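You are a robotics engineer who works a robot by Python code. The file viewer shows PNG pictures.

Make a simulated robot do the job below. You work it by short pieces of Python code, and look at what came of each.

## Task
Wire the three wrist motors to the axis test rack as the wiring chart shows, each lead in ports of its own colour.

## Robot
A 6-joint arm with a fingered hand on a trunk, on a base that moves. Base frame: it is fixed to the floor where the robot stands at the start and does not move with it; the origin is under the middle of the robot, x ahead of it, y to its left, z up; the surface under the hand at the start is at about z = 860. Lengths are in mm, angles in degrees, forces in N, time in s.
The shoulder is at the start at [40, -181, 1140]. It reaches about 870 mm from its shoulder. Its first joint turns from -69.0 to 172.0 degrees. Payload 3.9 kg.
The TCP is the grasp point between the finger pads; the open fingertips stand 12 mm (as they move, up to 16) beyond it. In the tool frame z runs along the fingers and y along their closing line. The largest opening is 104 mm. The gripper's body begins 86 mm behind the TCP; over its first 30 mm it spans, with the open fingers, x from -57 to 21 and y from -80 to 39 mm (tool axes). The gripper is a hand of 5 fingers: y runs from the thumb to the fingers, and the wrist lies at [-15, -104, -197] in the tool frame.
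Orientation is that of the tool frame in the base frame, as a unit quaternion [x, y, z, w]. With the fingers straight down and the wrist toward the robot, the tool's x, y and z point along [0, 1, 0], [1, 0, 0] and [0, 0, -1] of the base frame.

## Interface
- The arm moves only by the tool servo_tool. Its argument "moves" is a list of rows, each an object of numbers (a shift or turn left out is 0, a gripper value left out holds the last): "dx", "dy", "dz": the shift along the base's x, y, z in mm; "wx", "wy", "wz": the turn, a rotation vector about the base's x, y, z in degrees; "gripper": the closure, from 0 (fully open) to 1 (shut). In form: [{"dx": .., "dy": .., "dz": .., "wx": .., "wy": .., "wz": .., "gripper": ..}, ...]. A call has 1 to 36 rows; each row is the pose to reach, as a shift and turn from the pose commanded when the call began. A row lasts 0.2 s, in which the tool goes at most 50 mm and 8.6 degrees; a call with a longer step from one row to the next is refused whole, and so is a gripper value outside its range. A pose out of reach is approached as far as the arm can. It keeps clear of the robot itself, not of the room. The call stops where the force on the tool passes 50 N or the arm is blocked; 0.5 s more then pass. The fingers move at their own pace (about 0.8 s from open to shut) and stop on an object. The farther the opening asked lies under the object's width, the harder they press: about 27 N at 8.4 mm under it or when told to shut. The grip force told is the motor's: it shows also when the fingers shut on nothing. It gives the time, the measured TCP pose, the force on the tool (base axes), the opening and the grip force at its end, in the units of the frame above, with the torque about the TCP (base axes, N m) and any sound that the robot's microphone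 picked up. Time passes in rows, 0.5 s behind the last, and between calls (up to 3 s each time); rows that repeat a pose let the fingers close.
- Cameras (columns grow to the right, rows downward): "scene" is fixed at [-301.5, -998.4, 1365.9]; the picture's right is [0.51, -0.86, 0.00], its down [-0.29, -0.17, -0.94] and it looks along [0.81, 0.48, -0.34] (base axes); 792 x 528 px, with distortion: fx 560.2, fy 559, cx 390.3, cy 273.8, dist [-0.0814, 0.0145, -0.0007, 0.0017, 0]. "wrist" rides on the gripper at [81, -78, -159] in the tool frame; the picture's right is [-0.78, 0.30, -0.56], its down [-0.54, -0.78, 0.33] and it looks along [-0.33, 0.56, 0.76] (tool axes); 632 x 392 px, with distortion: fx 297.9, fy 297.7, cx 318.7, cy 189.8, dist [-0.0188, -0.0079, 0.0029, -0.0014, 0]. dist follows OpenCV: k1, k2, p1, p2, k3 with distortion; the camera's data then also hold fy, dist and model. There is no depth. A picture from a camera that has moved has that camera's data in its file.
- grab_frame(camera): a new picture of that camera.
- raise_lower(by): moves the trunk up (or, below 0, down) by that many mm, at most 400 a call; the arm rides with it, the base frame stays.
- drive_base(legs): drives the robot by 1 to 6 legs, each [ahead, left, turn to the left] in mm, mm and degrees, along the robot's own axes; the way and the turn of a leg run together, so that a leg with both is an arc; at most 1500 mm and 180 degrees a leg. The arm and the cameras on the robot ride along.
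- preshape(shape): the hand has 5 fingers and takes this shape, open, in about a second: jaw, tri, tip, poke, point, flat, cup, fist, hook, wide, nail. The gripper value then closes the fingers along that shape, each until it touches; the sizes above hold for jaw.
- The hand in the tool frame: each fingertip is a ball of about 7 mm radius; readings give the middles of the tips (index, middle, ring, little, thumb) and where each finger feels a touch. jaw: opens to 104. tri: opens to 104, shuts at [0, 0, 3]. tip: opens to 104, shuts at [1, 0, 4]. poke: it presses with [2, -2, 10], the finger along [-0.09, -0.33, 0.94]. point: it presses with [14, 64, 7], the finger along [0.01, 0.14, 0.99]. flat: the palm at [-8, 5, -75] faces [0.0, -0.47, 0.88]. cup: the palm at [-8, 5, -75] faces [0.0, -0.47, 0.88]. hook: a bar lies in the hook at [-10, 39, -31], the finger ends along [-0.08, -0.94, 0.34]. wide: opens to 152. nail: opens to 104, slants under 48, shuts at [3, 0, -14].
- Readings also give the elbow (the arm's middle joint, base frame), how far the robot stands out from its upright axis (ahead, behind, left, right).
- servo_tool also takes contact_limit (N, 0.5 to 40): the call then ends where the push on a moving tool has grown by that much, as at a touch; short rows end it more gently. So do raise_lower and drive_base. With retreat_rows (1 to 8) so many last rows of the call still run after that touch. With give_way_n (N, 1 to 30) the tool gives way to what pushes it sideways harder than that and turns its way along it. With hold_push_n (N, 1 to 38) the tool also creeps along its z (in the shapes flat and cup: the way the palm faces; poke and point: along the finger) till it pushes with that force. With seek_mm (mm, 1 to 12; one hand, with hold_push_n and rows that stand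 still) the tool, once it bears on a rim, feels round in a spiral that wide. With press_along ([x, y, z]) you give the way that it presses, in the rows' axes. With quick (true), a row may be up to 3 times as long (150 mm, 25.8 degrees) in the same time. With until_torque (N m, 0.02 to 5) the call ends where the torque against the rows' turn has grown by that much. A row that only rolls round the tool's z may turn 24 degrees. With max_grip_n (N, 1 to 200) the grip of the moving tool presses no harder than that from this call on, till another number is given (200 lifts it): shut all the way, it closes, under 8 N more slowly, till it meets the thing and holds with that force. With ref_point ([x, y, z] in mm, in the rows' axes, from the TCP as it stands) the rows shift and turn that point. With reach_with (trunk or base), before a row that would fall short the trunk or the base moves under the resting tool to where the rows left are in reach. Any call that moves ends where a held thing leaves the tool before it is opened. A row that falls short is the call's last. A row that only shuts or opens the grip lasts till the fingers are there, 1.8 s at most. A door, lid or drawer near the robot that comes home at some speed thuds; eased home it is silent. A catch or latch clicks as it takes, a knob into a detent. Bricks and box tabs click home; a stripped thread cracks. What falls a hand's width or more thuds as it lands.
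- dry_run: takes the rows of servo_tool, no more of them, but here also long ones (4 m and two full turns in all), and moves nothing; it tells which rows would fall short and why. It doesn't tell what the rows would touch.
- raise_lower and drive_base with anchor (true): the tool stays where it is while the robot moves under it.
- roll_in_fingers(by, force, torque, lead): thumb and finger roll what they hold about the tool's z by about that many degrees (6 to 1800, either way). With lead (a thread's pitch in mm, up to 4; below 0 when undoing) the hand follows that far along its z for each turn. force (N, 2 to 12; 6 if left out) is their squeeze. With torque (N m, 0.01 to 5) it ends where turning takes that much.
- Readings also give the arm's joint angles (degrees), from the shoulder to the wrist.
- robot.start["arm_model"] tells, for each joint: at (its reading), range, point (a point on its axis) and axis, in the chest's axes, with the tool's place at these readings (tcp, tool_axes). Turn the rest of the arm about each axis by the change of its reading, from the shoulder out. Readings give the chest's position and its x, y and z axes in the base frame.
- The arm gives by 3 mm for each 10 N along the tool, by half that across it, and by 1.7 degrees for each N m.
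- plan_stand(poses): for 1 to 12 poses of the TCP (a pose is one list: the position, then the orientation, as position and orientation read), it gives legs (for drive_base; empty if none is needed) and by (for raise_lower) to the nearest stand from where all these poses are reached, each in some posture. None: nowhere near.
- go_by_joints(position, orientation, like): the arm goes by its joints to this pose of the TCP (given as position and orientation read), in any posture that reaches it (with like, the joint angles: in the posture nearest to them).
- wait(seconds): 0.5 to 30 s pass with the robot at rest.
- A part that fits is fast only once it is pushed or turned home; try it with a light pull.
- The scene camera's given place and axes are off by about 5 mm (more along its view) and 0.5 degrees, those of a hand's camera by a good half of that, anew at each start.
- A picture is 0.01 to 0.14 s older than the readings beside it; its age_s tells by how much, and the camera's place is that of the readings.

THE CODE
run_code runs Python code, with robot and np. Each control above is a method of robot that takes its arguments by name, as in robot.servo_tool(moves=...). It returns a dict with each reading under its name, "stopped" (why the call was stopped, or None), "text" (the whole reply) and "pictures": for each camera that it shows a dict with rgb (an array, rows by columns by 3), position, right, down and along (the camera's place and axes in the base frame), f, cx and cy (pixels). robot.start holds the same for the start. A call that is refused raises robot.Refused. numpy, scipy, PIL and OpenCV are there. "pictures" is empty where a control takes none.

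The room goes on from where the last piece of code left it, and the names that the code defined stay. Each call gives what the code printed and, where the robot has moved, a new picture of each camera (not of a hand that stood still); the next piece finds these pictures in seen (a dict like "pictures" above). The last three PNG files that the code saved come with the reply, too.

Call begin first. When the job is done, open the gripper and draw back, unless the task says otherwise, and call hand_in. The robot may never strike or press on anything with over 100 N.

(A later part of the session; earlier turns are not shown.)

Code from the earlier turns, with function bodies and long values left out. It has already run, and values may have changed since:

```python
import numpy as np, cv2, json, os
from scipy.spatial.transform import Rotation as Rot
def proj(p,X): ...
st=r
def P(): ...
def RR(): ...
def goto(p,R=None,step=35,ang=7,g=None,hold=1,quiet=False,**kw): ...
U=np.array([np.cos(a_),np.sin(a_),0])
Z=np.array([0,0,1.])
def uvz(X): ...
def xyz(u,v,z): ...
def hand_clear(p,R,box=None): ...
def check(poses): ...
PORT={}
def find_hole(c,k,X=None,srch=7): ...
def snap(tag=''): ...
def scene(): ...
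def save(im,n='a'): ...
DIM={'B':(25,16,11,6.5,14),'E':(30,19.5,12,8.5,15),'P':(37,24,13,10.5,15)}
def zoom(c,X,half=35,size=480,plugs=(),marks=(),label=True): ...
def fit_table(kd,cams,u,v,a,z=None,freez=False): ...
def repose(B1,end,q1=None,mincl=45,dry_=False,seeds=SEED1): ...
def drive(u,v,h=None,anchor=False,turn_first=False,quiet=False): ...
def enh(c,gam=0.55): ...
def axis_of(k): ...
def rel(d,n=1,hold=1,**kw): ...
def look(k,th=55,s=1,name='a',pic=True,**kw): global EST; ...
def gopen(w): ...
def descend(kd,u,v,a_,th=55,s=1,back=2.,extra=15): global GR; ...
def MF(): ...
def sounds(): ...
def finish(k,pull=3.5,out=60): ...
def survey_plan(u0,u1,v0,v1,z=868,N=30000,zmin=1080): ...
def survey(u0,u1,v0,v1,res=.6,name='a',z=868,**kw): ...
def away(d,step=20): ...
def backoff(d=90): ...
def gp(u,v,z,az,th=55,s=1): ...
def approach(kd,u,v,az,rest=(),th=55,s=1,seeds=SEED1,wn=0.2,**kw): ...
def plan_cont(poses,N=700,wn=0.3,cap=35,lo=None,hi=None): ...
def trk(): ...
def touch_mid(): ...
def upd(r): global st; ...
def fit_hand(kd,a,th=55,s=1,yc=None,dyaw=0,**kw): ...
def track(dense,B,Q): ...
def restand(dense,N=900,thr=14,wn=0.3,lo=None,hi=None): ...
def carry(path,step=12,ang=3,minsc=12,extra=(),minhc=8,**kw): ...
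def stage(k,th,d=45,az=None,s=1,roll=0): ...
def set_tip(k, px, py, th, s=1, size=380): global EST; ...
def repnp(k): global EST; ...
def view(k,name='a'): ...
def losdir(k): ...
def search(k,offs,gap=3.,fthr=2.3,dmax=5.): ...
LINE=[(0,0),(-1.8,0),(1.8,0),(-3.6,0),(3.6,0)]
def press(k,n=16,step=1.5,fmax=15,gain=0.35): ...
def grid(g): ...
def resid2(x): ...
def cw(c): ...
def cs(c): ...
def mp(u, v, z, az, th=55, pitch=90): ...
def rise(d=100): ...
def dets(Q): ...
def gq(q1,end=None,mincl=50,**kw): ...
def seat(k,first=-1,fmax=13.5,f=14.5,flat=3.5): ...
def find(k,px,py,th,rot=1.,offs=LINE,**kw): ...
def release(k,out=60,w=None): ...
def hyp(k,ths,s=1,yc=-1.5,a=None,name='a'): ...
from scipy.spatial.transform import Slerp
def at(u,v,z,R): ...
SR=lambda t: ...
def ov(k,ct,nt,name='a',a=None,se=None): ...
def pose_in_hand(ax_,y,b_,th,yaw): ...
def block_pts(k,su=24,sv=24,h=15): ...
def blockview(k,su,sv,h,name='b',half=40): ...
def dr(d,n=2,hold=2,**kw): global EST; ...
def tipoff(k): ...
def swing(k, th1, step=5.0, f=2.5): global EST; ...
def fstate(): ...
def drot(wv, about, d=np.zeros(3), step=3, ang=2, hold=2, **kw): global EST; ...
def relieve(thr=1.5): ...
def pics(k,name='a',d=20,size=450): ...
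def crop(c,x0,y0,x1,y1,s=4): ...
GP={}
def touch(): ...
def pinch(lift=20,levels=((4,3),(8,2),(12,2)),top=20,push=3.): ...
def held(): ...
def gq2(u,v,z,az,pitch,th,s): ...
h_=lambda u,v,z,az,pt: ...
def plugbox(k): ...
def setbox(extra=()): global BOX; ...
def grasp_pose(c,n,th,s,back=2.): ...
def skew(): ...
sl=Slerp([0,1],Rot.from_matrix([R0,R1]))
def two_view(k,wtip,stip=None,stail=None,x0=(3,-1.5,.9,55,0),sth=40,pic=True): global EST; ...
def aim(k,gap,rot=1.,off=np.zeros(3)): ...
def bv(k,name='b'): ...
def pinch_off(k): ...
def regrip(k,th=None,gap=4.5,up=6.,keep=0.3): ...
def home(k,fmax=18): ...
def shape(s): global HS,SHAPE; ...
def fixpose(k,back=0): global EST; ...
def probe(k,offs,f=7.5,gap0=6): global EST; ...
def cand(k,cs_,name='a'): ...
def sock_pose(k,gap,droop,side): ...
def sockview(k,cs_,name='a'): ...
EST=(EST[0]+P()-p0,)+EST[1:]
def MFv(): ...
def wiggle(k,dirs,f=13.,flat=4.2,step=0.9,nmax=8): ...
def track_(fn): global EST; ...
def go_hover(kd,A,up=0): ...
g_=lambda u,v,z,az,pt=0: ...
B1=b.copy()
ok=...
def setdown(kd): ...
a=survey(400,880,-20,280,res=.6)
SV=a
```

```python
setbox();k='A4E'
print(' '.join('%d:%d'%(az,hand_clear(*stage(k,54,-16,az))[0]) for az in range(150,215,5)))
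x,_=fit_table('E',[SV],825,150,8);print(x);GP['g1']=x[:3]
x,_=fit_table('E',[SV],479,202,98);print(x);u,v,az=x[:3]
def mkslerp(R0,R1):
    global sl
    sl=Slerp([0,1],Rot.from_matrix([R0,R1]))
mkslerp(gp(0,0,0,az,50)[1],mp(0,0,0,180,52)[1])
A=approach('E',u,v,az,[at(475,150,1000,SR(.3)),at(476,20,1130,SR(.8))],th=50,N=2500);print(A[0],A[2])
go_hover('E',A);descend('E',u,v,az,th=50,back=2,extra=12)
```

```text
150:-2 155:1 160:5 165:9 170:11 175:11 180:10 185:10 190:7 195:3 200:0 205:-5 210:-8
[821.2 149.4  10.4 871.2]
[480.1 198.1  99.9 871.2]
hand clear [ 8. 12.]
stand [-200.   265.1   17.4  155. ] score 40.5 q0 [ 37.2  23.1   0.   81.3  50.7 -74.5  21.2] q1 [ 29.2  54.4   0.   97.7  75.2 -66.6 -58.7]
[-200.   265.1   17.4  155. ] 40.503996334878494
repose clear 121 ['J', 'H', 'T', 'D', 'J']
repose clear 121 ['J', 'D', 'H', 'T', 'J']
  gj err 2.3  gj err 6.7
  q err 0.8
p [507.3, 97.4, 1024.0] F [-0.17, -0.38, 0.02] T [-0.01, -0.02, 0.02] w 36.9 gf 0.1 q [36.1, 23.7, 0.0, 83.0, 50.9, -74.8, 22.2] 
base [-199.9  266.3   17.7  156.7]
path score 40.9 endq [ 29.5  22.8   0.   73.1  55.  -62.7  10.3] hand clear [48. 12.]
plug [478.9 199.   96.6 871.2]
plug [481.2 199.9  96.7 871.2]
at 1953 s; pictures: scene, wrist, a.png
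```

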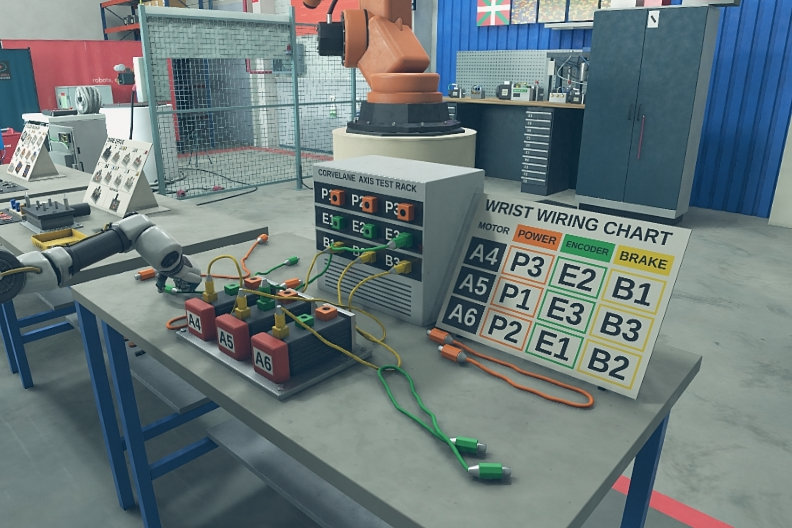

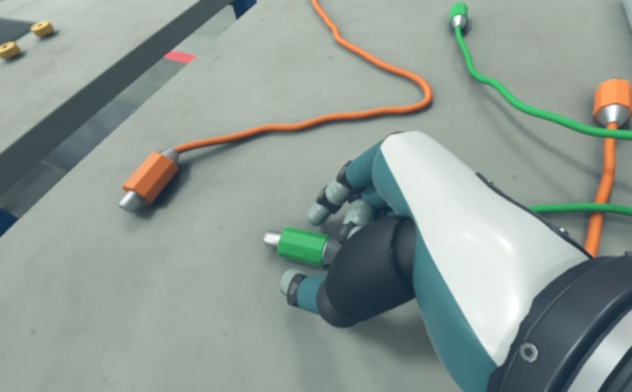

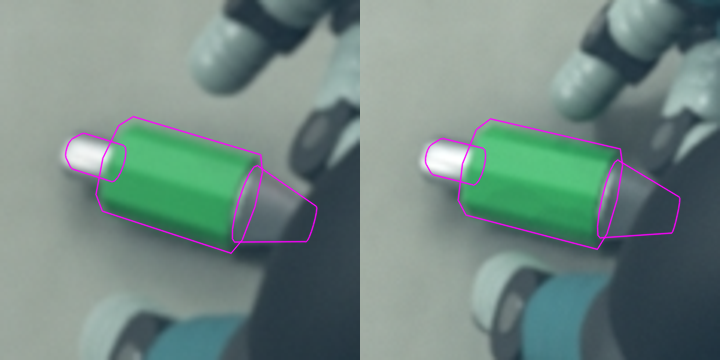

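```python
pinch(top=14,push=0);x=GR['x']
if abs(x[4])<10 and abs(x[0])<6:
    ok=carry([at(475,150,1000,SR(.3)),at(476,20,1130,SR(.8)),at(480,-70,1120,SR(1)),stage(k,52,35,177)],extra=[stage(k,56,-22,177)],minsc=18,thr=24,minhc=2);print(ok,MF(),*skew())
    look(k,th=55,pic=False);hyp(k,(45,55,65),yc=None,name='b')
```

```text
touch z [868.4 903.  870.2] ['touch: [[-4.8, 25.6, 11.2], -, -, -, -]'] [0.1, 0.9, 1.5]
4 16.0 3.9 873.6 [ 0.1 30.8 -0.2] [ 0.2 -0.5  3.6]
8 15.4 8.0 873.6 [ 0.6 29.5  0.3] [ 0.4 -1.2  3.8]
12 14.2 12.0 873.7 [ 1.3 29.8  0.4] [ 0.8 -0.9  3.3]
13.0 14.6 13.5 875.8 [ 1.3 29.8  0.4] [ 0.8 -0.9  3.3]
14 14.5 13.7 877.9 [-1.2 29.1  2.2] [ 0.5 -0.5  4. ]
[-1.2 29.1  2.2] [ 0.5 -0.5  4. ]
p [511.1, 99.1, 897.2] F [-0.23, 0.13, -0.41] T [-0.01, -0.04, 0.0] w 14.9 gf 13.9 q [32.0, 19.2, 0.0, 68.2, 49.1, -60.6, 12.6] 
   > touch: [[0.1, 10.0, 3.9], -, -, -, [0.8, -10.2, 2.8]]
in hand [ 1.2 -1.4  1.  50.   0.9]
['touch: [[-0.6, 10.1, 3.2], -, -, -, [-0.6, -10.7, 3.2]]'] 14.7 14.2
p [444.9, -179.4, 1028.3] F [0.06, -0.02, 0.14] T [0.01, 0.03, 0.0] w 14.6 gf 14.3 q [7.7, 68.3, 0.0, 85.9, 103.1, -43.5, -106.0] 
   > touch: [[-0.3, 9.5, 4.4], -, -, -, [1.4, -9.4, 3.5]]
True [ 0.1 -0.   0.1] [ 0.1 28.2  1. ] [-0.4 -1.3  3.3]
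pnp ['A4E', 'A4P'] shift uvz [0.3 1.5 2.6] [0.07, -0.06, 0.09] res 0.3
fit [ 1.1 -2.1  1.2 54.9 -0.9] tip-port uvz [-2.1  1.4 39.9] axis err [ 0.3 -2.7  0. ]
45 [-1.  -2.4  1.  45.   3.7]
55 [ 1.1 -2.1  1.2 54.9 -0.9]
65 [ 2.3 -2.2  1.2 65.  -4.9]
at 1980 s; pictures: scene, wrist, a.png, b.png
```

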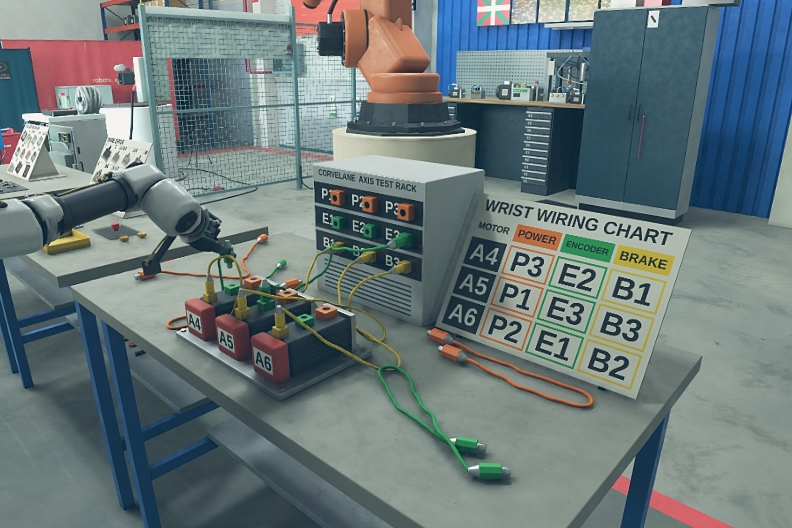

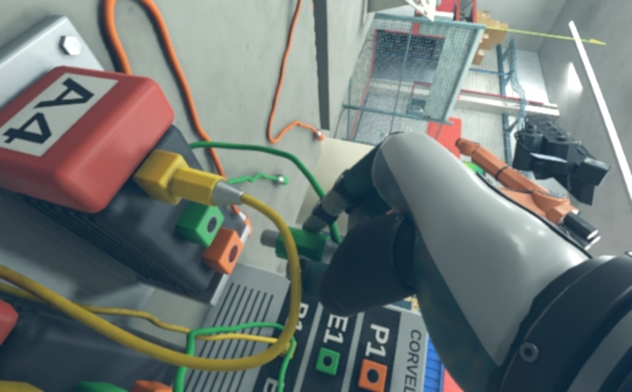

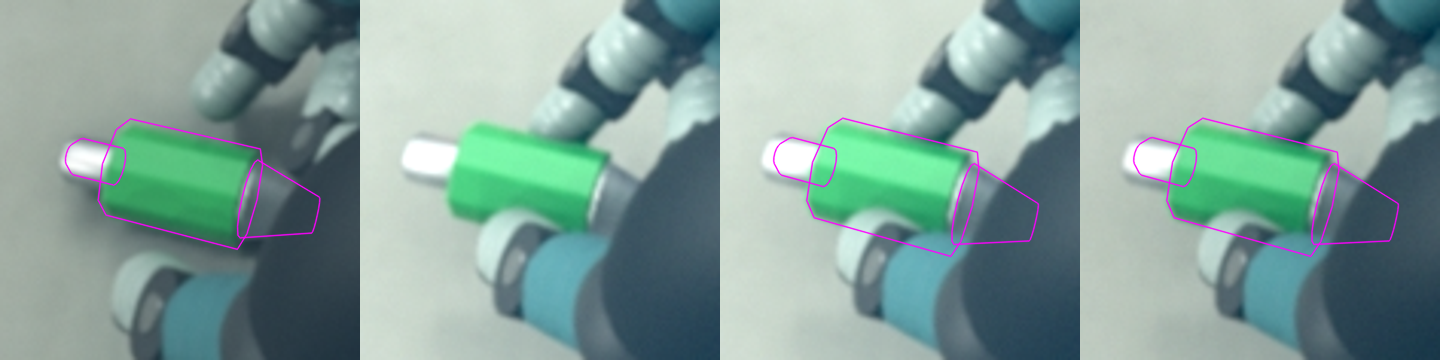

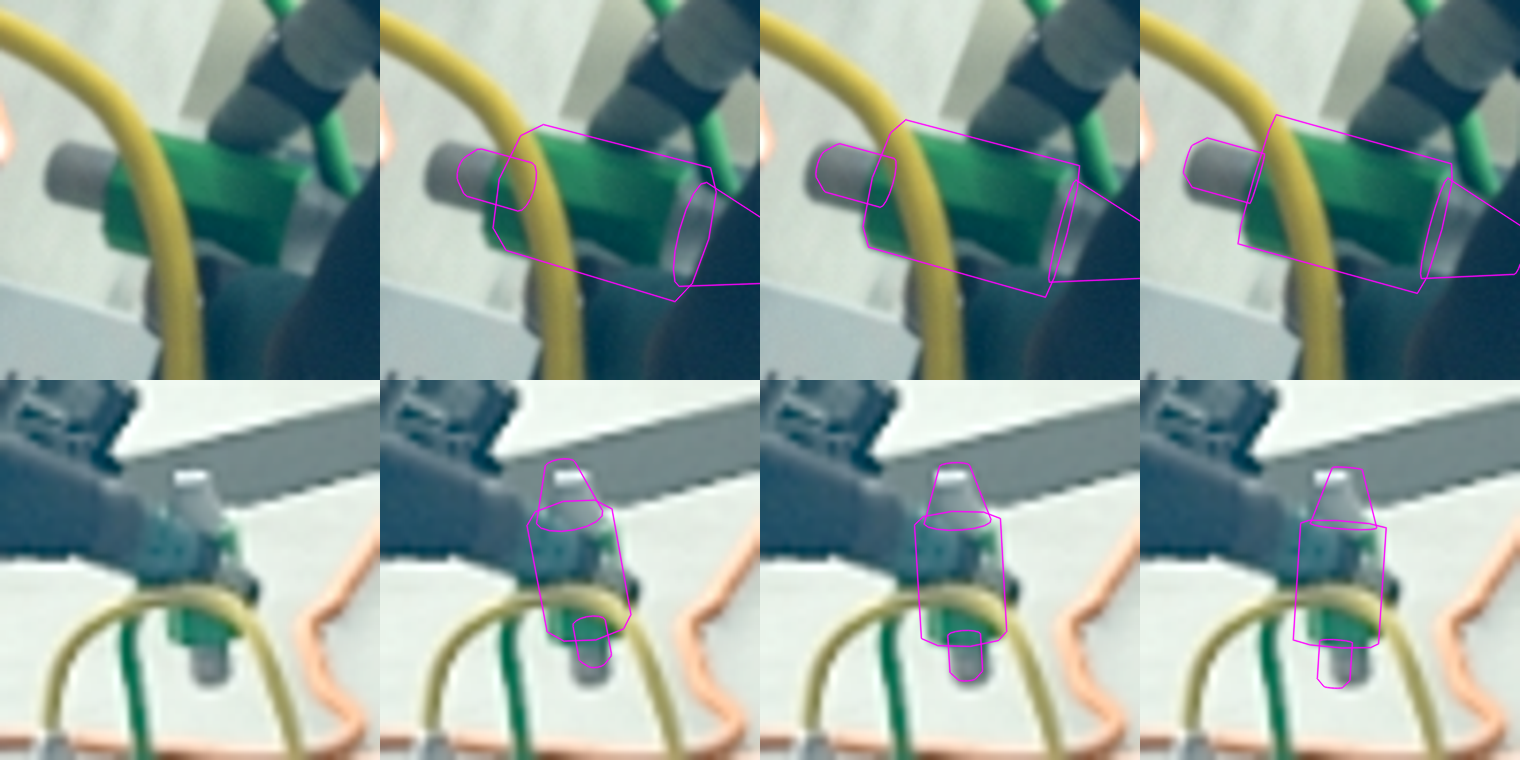

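```python
DIM['E']=(30.4,20,13.2,8.8,14)
two_view(k,(47,170),(211,306),(191,92),x0=(1.5,-1.5,.9,53,-1),sth=6,pic=False)
aim(k,6);bv(k,'a');print(MF())
```

```text
fit [ 2.3 -1.6  1.  53.9 -3.2  0.  -0. ] res [ 0.1 -0.  -0.  -0.  -0.   0.2  0.3 -0.1  0.1  0.1 -0.4  0.  -0. ]
aim rot [ 2.6 -1.8  0. ] shift [  1.9   0.1 -31.8]
[ 0.6 -0.8  2. ]
at 1982 s; pictures: scene, wrist, a.png
```

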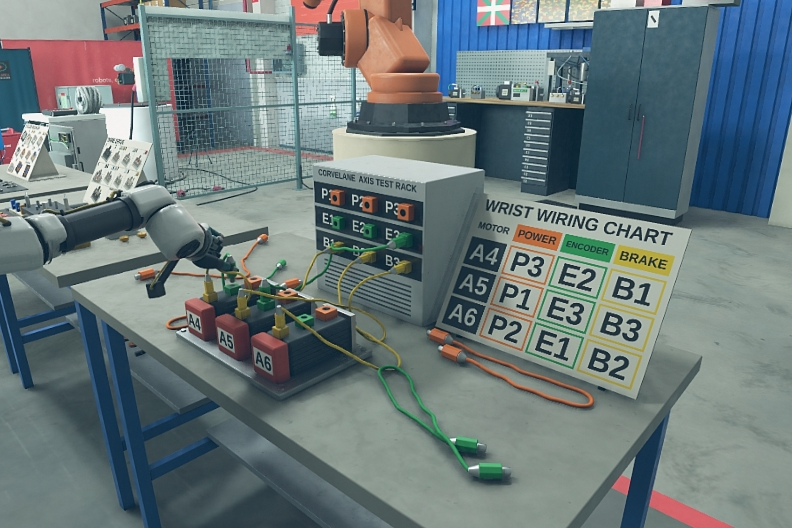

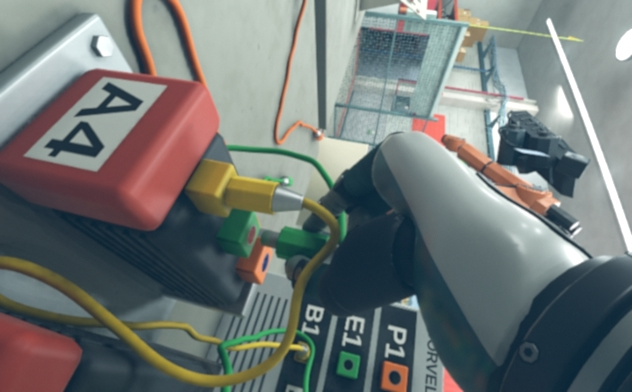

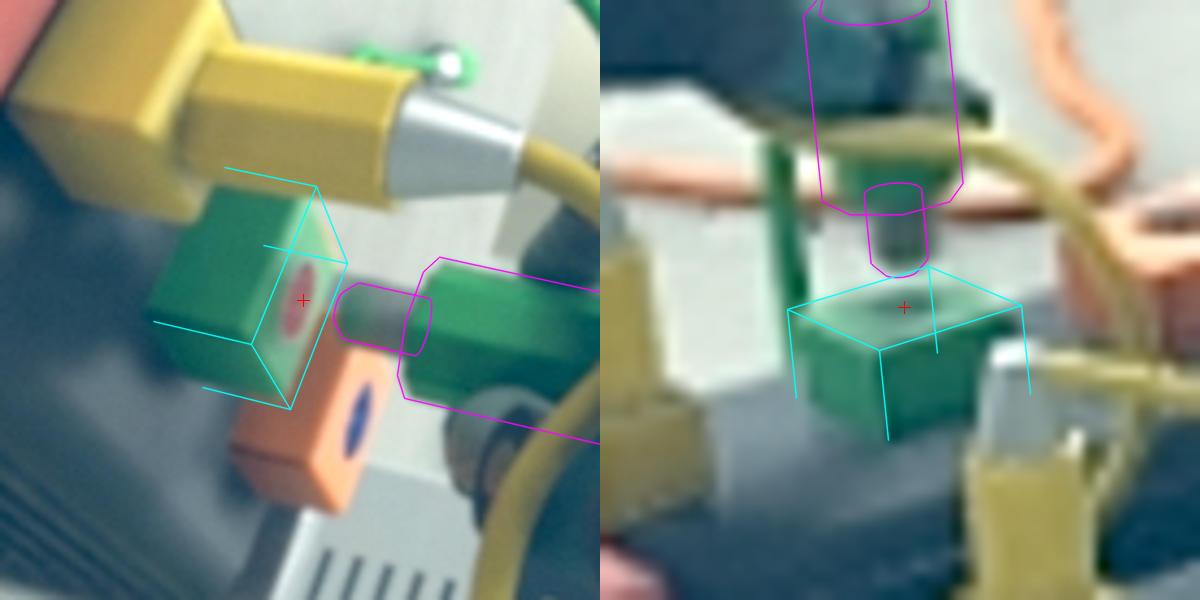

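```python
FB=np.zeros(3)
def MFv(): return np.array(st.get('mean force',st['force']))-FB
def search(k,offs,gap=3.,fthr=2.3,dmax=5.):
    ax=axis_of(k);e1,e2=losdir(k);cur=np.zeros(3)
    for a_,b_ in offs:
        o=a_*e1+b_*e2;rel(o-cur+0*ax,1,hold=1);cur=o;d=-gap;log=[]
        while d<dmax-.01:
            s=(gap+1.25) if d==-gap else 1.25;rel(ax*s,2,hold=2);d+=s;F=MFv();log.append(round(float(-F@ax),1))
            if -F@ax>fthr:break
        print('off',(a_,b_),log,'lat',uvz(F-ax*(F@ax)))
        if d>=dmax-.01 and (-F@ax<fthr+1): return True
        rel(-ax*(d+gap),2,hold=0)
    rel(-cur,1);return False
def press(k,n=16,step=1.5,fmax=15,gain=0.35):
    ax=axis_of(k);p0=P();lat=np.zeros(3);log=[];ok=False
    for i in range(n):
        rel(ax*step+gain*lat,2,hold=2);F=MFv();lat=F-ax*(F@ax);log.append('%.1f:%.1f(%s)'%((P()-p0)@ax,-F@ax,','.join('%.1f'%t for t in np.delete(uvz(lat),2 if k[0]=='A' else 0))))
        lat=lat*np.clip(1-0.7/max(1e-6,np.linalg.norm(lat)),0,1)
        if sounds():log.append(str(sounds()));ok='snap' in str(sounds());break
        if st['stopped']:log.append(st['stopped']);break
        if -F@ax>fmax:break
    print(' '.join(log));return ok
def relieve(thr=1.5):
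    for i in range(8):
        F=MFv()
        if np.linalg.norm(F)<thr:break
        track_(lambda:rel(np.clip(F*0.4,-3,3),2,hold=2))
def probe(k,offs=LINE,f=6.5,gap0=6,base=False):
    global EST,FB
    FB=np.zeros(3);dr(axis_of(k)*(gap0-3),1,hold=2);p0=P()
    if base: FB=MFv()
    ok=search(k,offs);print(ok)
    if ok: press(k,10,step=1.4,fmax=f);print(touch())
    EST=(EST[0]+P()-p0,)+EST[1:];bv(k);return ok
probe(k,[(0,0),(1.6,0),(-1.6,0),(0,1.5),(0,-1.5)],base=True)
```

```text
off (0, 0) [0.2, 0.3, 1.1, 1.4] lat [-0.4 -0.8  0. ]
True
1.4:3.2(-0.9,0.1) 2.5:4.2(-0.7,0.3) 4.0:6.0(-1.4,-0.1) 4.7:4.5(-0.9,0.5) 5.6:5.8(-0.6,0.6) 6.1:7.1(-0.5,0.2)
['touch: [[0.1, 9.9, 4.1], -, -, -, [-2.0, -9.5, 3.7]]']
at 1992 s; pictures: scene, wrist, b.png
```

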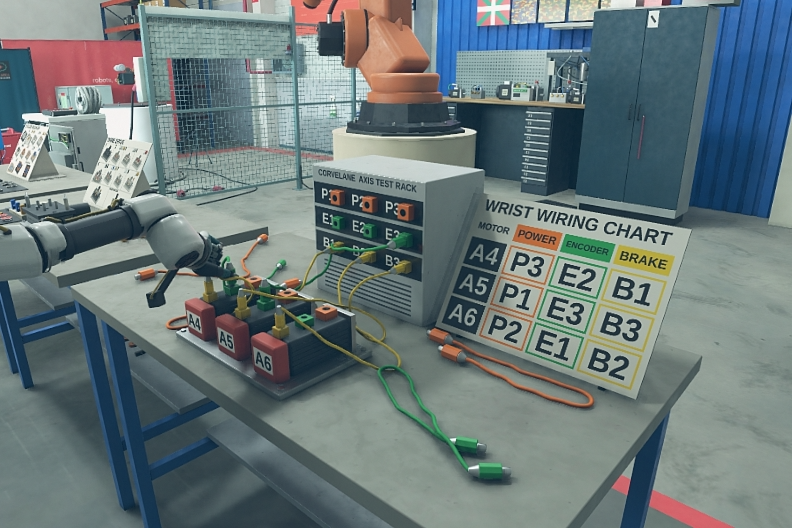

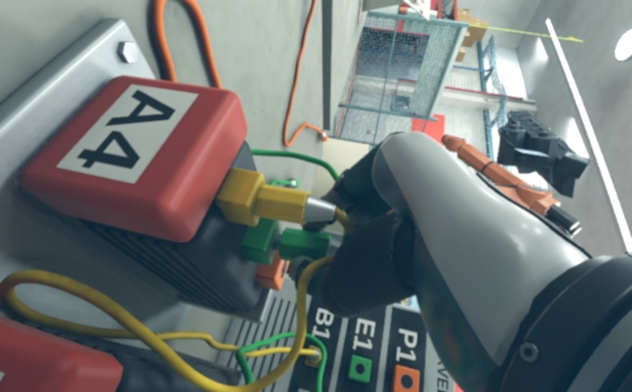

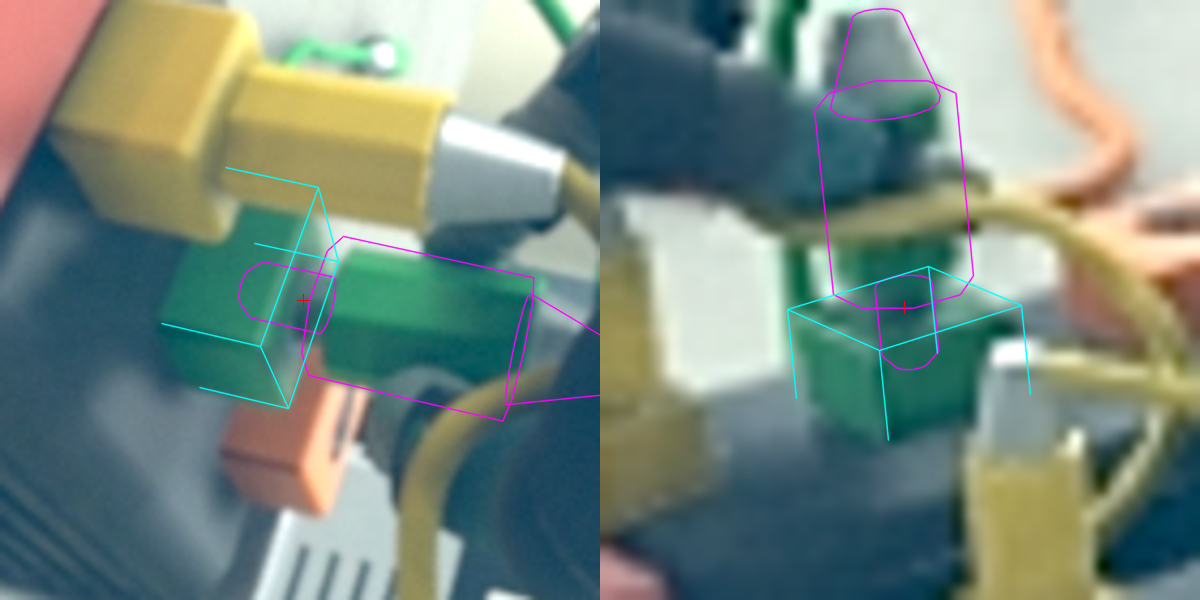

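```python
def home(k,fmax=16,dirs=None):
    global FB
    FB=np.zeros(3);upd(robot.servo_tool(moves=[{'gripper':1}]*2,max_grip_n=200));print(MF(),*skew())
    ok=track_(lambda:press(k,16,step=1.5,fmax=fmax));print(*skew(),touch())
    if not ok and not st['stopped']:
        Y=EST[1][:,1];b=np.cross(axis_of(k),Y);ok=track_(lambda:wiggle(k,dirs or [-Y,Y,b,-b],f=15.5,flat=3.2,nmax=5))
    if ok: release(k);setbox()
    else: pics(k)
    return ok
regrip(k,th=52,gap=4.8,up=6.5);print(touch())
t=np.array(st['fingertips'])
if np.linalg.norm(t[0]-t[4])>16 and len(touch()): print(home(k))
```

```text
pinch rel port [ 0.1  0.8 23.1]
[ 0.4 -0.3  1.5] []
clear (np.float64(22.015975734302167), 9)
[0.4 0.3 0.1] None
4 7.1 2.9 [0.1 0.1 0.3] [ 1.4 24.8  2. ] [ 0.8 -0.3  3.7]
8 6.2 3.8 [0.1 0.3 1.1] [ 1.4 24.8  2. ] [ 0.8 -0.3  3.7]
['touch: [[0.8, 6.5, 6.9], -, -, -, [0.4, -7.7, 6.3]]']
[ 0.1 -0.1  1.7] [ 1.2 23.9  1.9] [ 0.8 -0.6  4.2]
0.2:3.6(-0.1,0.7) 0.4:5.3(0.5,0.5) 0.7:6.9(-0.4,1.1) 2.1:8.1(0.4,1.4) 3.2:9.8(0.2,1.0) 2.6:11.4(0.3,0.9) 3.1:12.1(-0.1,0.9) 3.4:13.4(-0.5,1.1) 3.6:14.9(-0.7,1.9) 5.6:16.9(-0.7,0.7)
[ 4.5 23.9  1.9] [-0.8  0.5  3.6] ['touch: [[2.2, 9.1, 7.1], -, -, -, [-2.1, -7.2, 5.0]]']
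[-0. -1.  0.] 1.5:12.7(-1.4,0.6) ['heard: snap']
[-0.1  0.8  0.8] []
p [403.0, -169.8, 1036.2] F [-0.08, 0.09, -0.06] T [0.01, 0.0, 0.0] w 37.0 gf 0.2 q [-20.8, 97.7, 0.0, 87.6, 163.4, -26.4, -142.2] 
True
at 2020 s; pictures: scene, wrist, a.png
```

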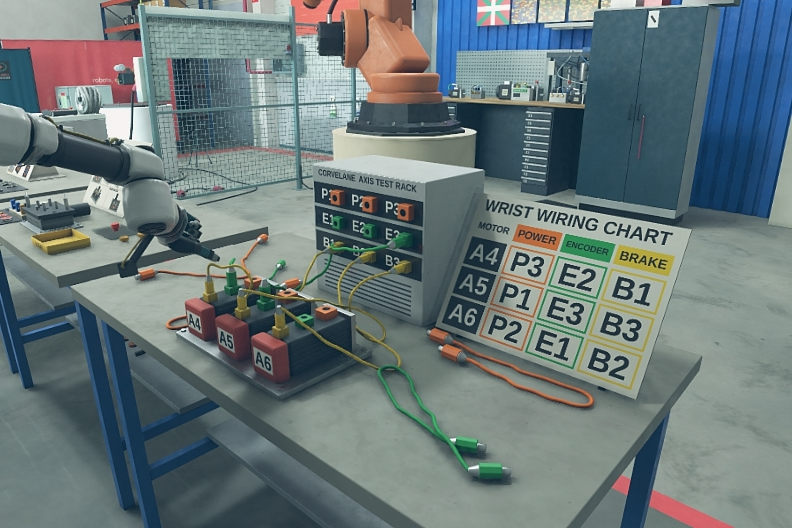

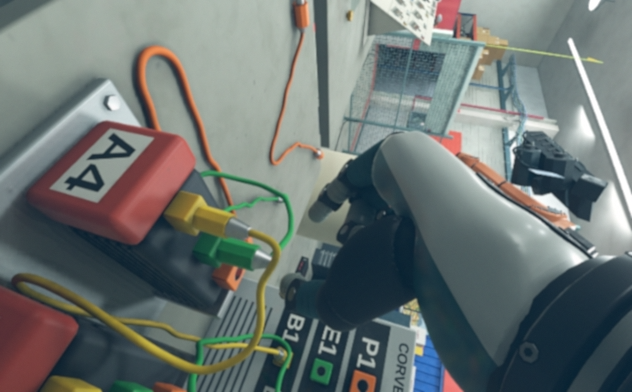

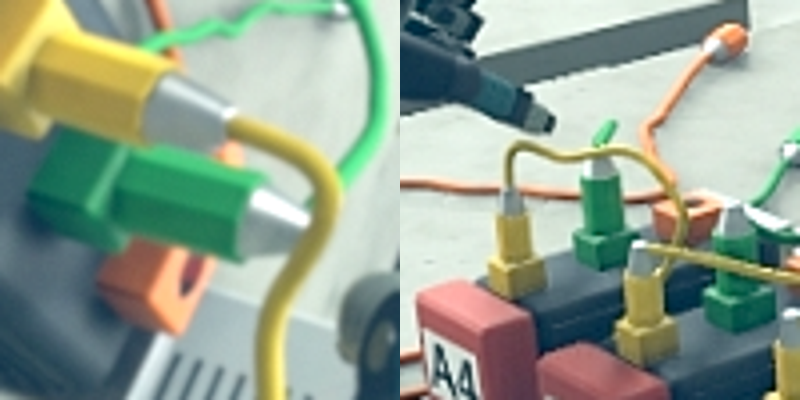

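```python
rise(90);a=survey(640,880,0,240,res=.6);SV=a
```

```text
path score -99.0 endq [0. 0. 0. 0. 0. 0. 0.] hand clear [57.  4.]
backoff clear -4 -4
survey [-223.2  214.3   53.7  156.2  -49.7  126.     0.    65.8  128.4  -33.2 -137.3] [ 644.9  169.3 1081.8] 1.0
repose clear 46 ['J', 'D', 'H', 'J']
  gj err 6.9
  gj err 1.8
p [665.2, 41.1, 1082.6] F [-0.2, 0.19, -0.55] T [-0.01, 0.02, 0.01] w 37.0 gf 0.1 q [-45.1, 123.5, 0.0, 71.2, 118.5, -33.8, -130.6] 
base [-223.3  214.2   53.8  157.6]
at 2030 s; pictures: scene, wrist, a.png
```

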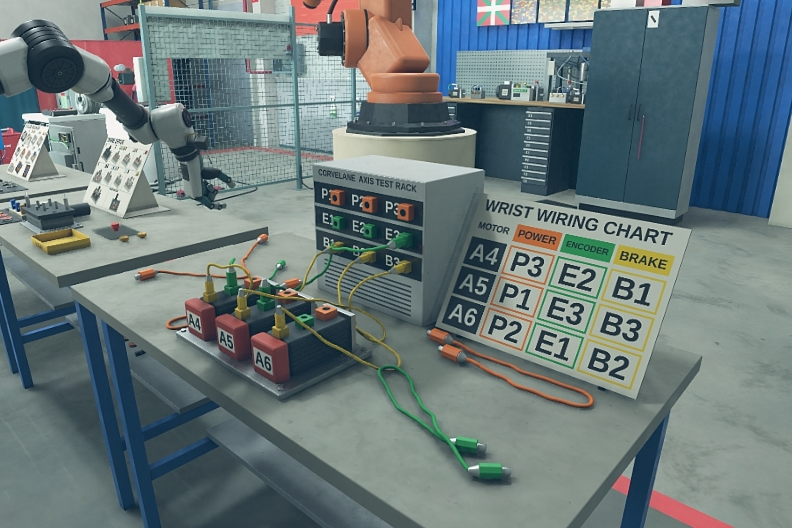

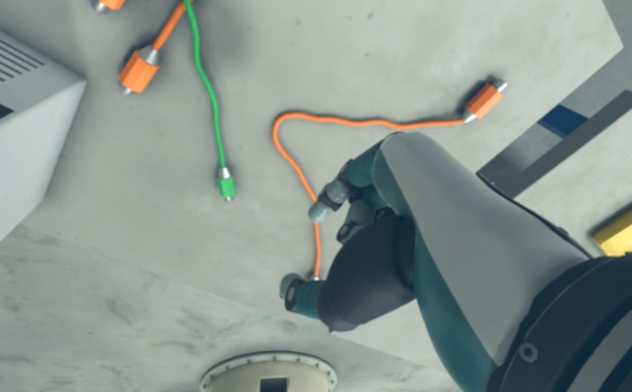

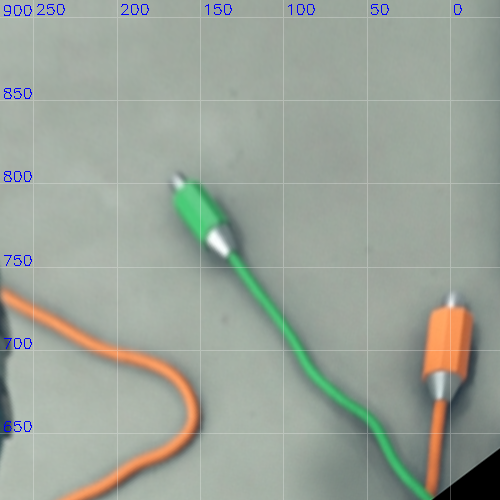

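```python
k='E2';x,_=fit_table('E',[SV],783,152,33);print(x);u,v,az=x[:3];th=50
A=approach('E',u,v,az,[gp(730,130,980,28,th),gp(630,10,1110,15,th)],th=th,N=2500,wn=.1);print(A[0],A[2])
go_hover('E',A);descend('E',u,v,az,th=th,back=2,extra=12)
pinch(top=14,push=0)
```

```text
[778.5 148.3  34.7 871. ]
hand clear [ 8. 12.]
stand [ 20.  484.9   8.7 128.6] score 33.8 q0 [ 45.6  21.4   0.   64.8   3.5 -59.6  69.7] q1 [ 20.7  54.2   0.  101.3  18.3 -80.9 101.6]
[ 20.  484.9   8.7 128.6] 33.7674762979122
repose clear 74 ['J', 'T', 'H', 'D', 'J']
repose clear 44 ['J', 'D', 'T', 'H', 'J']
Traceback (most recent call last):
  File "code222", line 4, in <module>
    go_hover('E',A);descend('E',u,v,az,th=th,back=2,extra=12)
    ~~~~~~~~^^^^^^^
  File "code207", line 10, in go_hover
    repose(B,e,Q);sc,hc=check([pre,hv]);assert sc>5
    ~~~~~~^^^^^^^
  File "code25", line 34, in repose
    print('repose clear',round(best[0]),[k for k,v in best[2]]);assert best[0]>mincl
                                                                       ^^^^^^^^^^^^^
AssertionError
at 2030 s; pictures: none, as the robot has not moved
```

```python
def go_hover(kd,A):
    B,Q,sc,pre,hv=A;assert sc>10;done=False
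    for up in[0,0,80,80,150,150,220,-1,80,150]:
        if up<0: backoff(130);continue
        e=(pre[0]+up*Z-0.4*up*U,pre[1]);t0=P().copy()
        try: repose(B,e,Q,mincl=55);done=True;break
        except AssertionError as ex:
            if np.linalg.norm(P()-t0)>3: raise
    assert done;sc,hc=check([pre,hv]);assert sc>5
    goto(*pre,quiet=True);goto(*hv,g=gopen(DIM[kd][1]+22),step=20,hold=2,quiet=True)
go_hover('E',A);descend('E',u,v,az,th=th,back=2,extra=12)
pinch(top=14,push=0)
```

```text
repose clear 72 ['J', 'T', 'H', 'D', 'J']
  gj err 0.8  gj err 3.7  gj err 0.7
  q err 0.5
p [788.4, -7.0, 1024.1] F [0.11, -0.63, 0.04] T [-0.01, 0.03, 0.01] w 37.0 gf 0.1 q [44.3, 21.6, 0.0, 66.6, 3.2, -60.2, 70.2] 
base [ 22.4 486.7   9.  131.7]
path score 42.4 endq [ 36.   19.4   0.   59.7   0.5 -45.4  74.2] hand clear [48. 12.]
plug [778.8 148.   35.8 871. ]
plug [779.7 148.2  35.6 871. ]
touch z [868.8 903.4 871.2] ['touch: [[-4.7, 23.6, 11.1], -, -, -, -]'] [-0.3, -1.2, 1.7]
4 15.8 4.0 876.3 [ 2.2 29.6  1. ] [ 0.5 -1.6  3.2]
8 12.0 8.6 876.3 [ 1.3 28.9  3.1] [ 0.2 -1.5  4. ]
12 12.7 11.5 876.3 [ 3.2 28.9  2. ] [ 1.1 -1.5  3.5]
13.0 13.3 12.8 877.6 [ 1.  27.5  0.8] [ 0.  -2.2  2.9]
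14 13.8 13.7 877.5 [ 1.  27.3  1.1] [ 1.1 -2.5  3.4]
[ 0.3 28.8  1.5] [ 0.8 -1.7  3.6]
p [789.9, -7.8, 897.5] F [-0.37, -0.19, -0.49] T [0.01, -0.03, 0.03] w 13.4 gf 13.8 q [41.9, 19.3, 0.0, 48.1, 3.3, -40.3, 70.2] 
   > touch: [[0.4, 8.3, 4.3], -, -, -, [1.5, -10.5, 3.2]]
in hand [ 1.6 -3.2  1.  50.  -0.6]
['touch: [[-0.1, 8.9, 3.7], -, -, -, [-0.3, -10.7, 3.3]]'] 13.4 14.5
at 2069 s; pictures: scene, wrist, a.png
```

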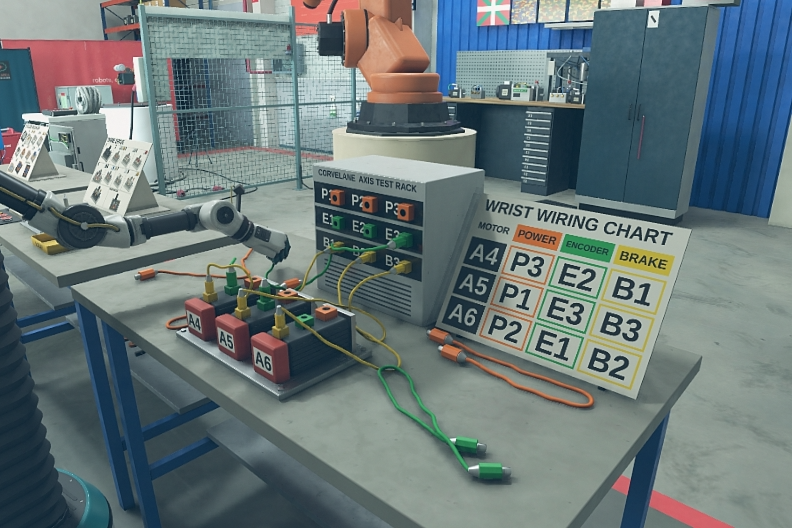

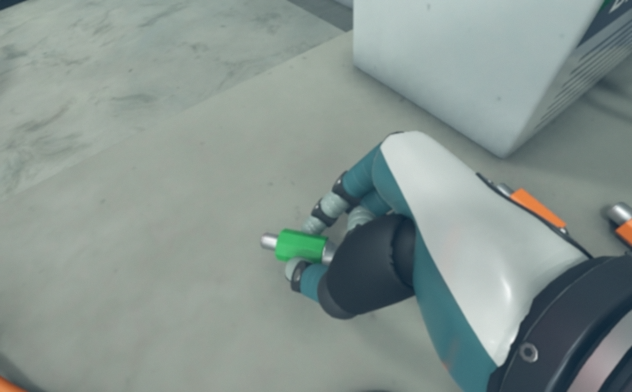

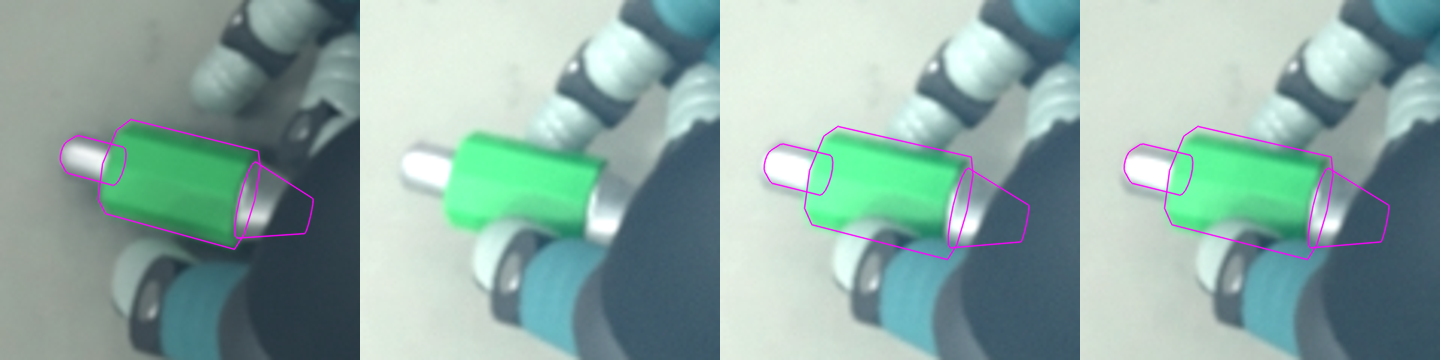

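```python
se=scene();rs=[]
for j in('E1','E2','P1','P2','P3','A6E','A6P','A5P'):
    try:
        uv,q_,im,Y=find_hole(se,j,srch=4);r=uv-proj(se,PORT[j])[0];print(j,r.round(2),round(q_));
        if j[0]!='A':rs.append(r)
    except Exception as ex: print(j,ex)
ROFF=np.median(rs,0);print(ROFF)
ok=carry([gp(730,130,980,28,th),gp(630,10,1110,15,th),gp(620,-150,1130,0,54),gp(625,-234,1100,0,56),stage(k,58,40)],extra=[stage(k,62,-22)],minsc=14,thr=22,minhc=3);print(ok,MF(),touch())
_scene0=scene if '_scene0' not in globals() else _scene0
def scene():
    c=_scene0()
    if k[0]!='A': c=dict(c,cx=c['cx']+ROFF[0],cy=c['cy']+ROFF[1])
    return c
look(k,th=58,pic=False);hyp(k,(52,62,72),yc=None)
```

```text
E1 [ 0.1 -0.1] 20
E2 [ 0.1 -0.1] 23
P1 [ 0.1 -0.1] 63
P2 [0. 0.] 71
P3 [-0.1  0.1] 76
A6E [ 0.3 -0.1] 22
A6P [-0.   0.1] 51
A5P [0. 0.] 41
[ 0.1 -0.1]
restand [ 20.  329.3  11.7 166.7] covers 5 / 5 score 32.0
anchor score 29.2 1 ((3,), (0, 1), (2,)) [ 19.2  55.1   0.   90.8  12.  -85.2 108.4]
base [ 16.3 328.8  11.9 169.4] drift [0.3 1.4 0. ] q [19.1, 54.7, 0.0, 91.9, 11.3, -86.3, 108.3] w 13.4
p [593.3, -354.6, 1051.6] F [0.1, 0.03, 0.11] T [0.03, 0.01, -0.03] w 13.4 gf 14.3 q [27.6, 45.6, 0.0, 73.1, 2.7, -76.1, 100.4] 
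   > touch: [[1.2, 8.4, 4.2], -, -, -, [0.4, -11.1, 3.4]]
True [0.1 0.  0.1] ['touch: [[1.2, 8.4, 4.2], -, -, -, [0.4, -11.1, 3.4]]']
pnp ['A5P', 'E1', 'E2', 'P1', 'P2', 'P3'] shift uvz [-2.2 -0.1  0.8] [0.07, 0.04, 0.16] res 2.1
fit [ 0.3 -5.   1.  58.3 19.9] tip-port uvz [-48.   -6.3   0.5] axis err [ 0.   0.3 19.3]
52 [ 1.6 -4.4  1.  52.2 21.9]
62 [ 0.7 -4.8  1.  62.4 18.3]
72 [ 2.  -4.4  1.  72.3 13.9]
at 2095 s; pictures: scene, wrist, a.png
```

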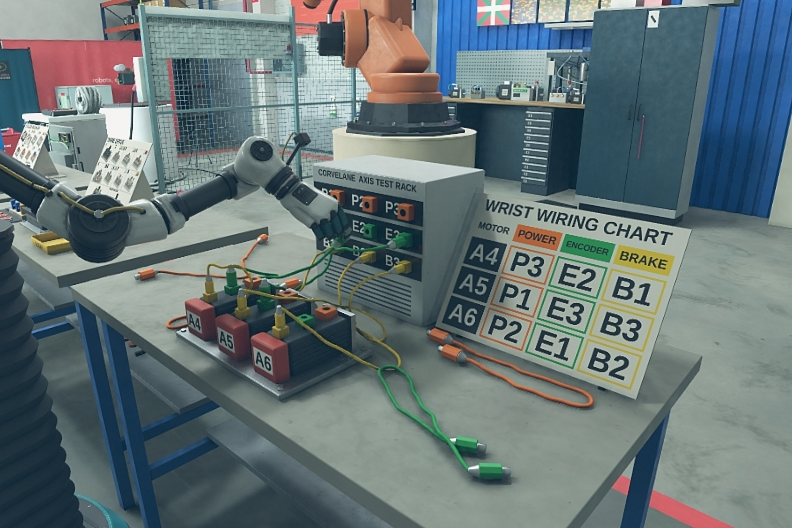

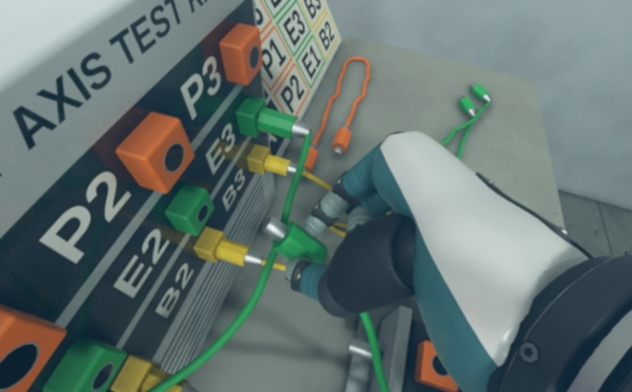

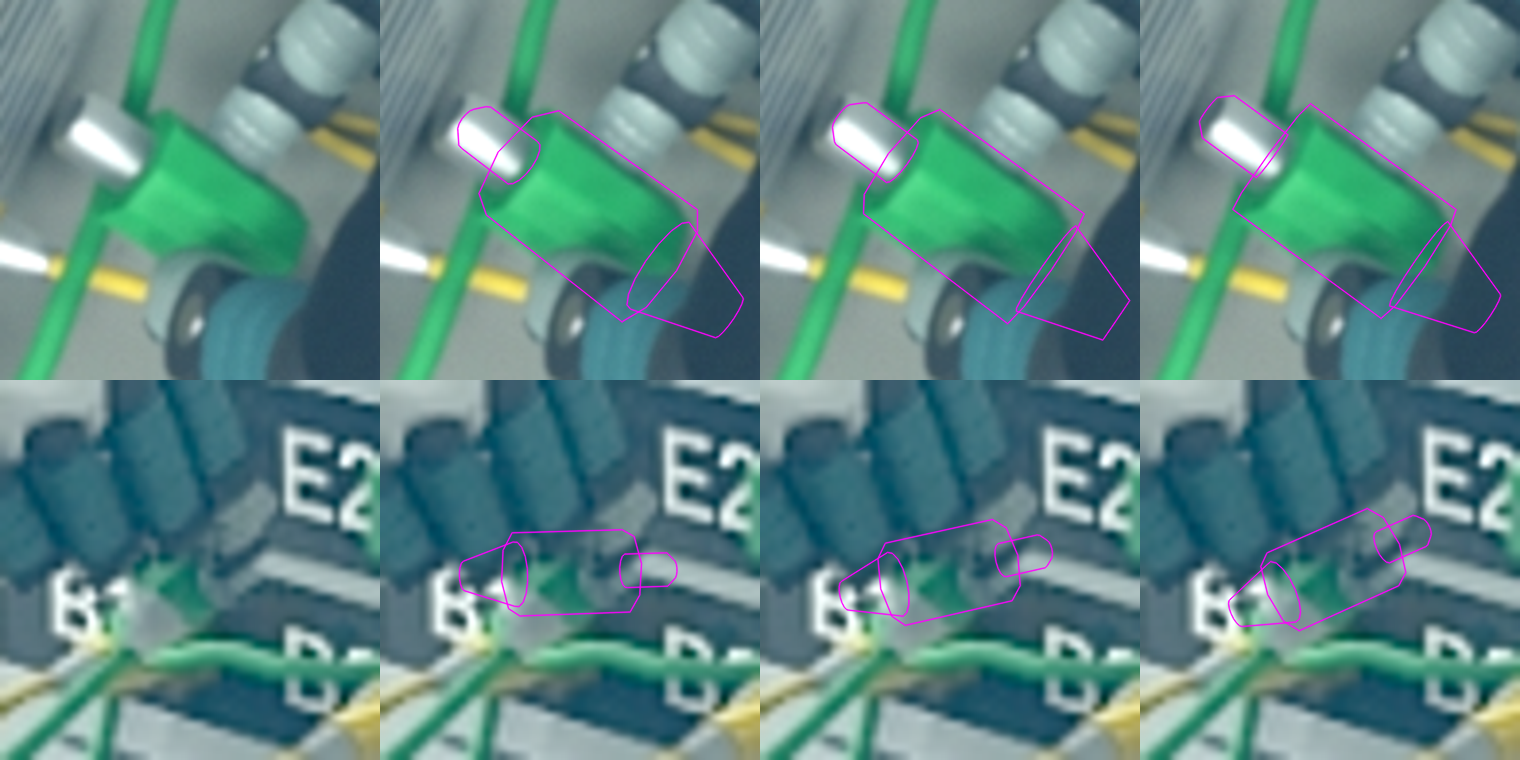

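```python
two_view(k,(72,118),None,(128,268),x0=(2,-1.8,1,88,3),sth=10,pic=False)
fixpose(k)
p,R,ct,nt=EST;print(hand_clear(*stage(k,84,-13)),check([stage(k,84,30),stage(k,84,-20)]))
aim(k,30,rot=0.75);snap();ov(k,*EST[2:],name='a');upd(robot.wait(seconds=2));snap();ov(k,*EST[2:],name='b');print(MF())
```

```text
fit [ 1.5 -1.8  1.  93.5  0.1  0.  -0. ] res [-0.1 -0.  -0.1  0.2 -0.2  0.1 -0.   0.6 -0.5  0.1 -0. ]
pnp ['E1', 'E2', 'P1', 'P2', 'P3'] shift uvz [-1.9 -0.1  0.7] [0.12, 0.03, 0.02] res 0.5
vs dead reckoning [ 0.4 -0.  -0. ]
path score -99.0 endq [0. 0. 0. 0. 0. 0. 0.] hand clear [-3.  6.]
(np.float64(4.040825708863849), 6) (np.float64(-99.0), np.float64(-2.9588517799195415))
aim rot [ 0.3 26.7  0.1] shift [ 19.7  -2.  -17.9]
[-0.1  0.2 -0.3]
at 2101 s; pictures: scene, wrist, a.png, b.png
```

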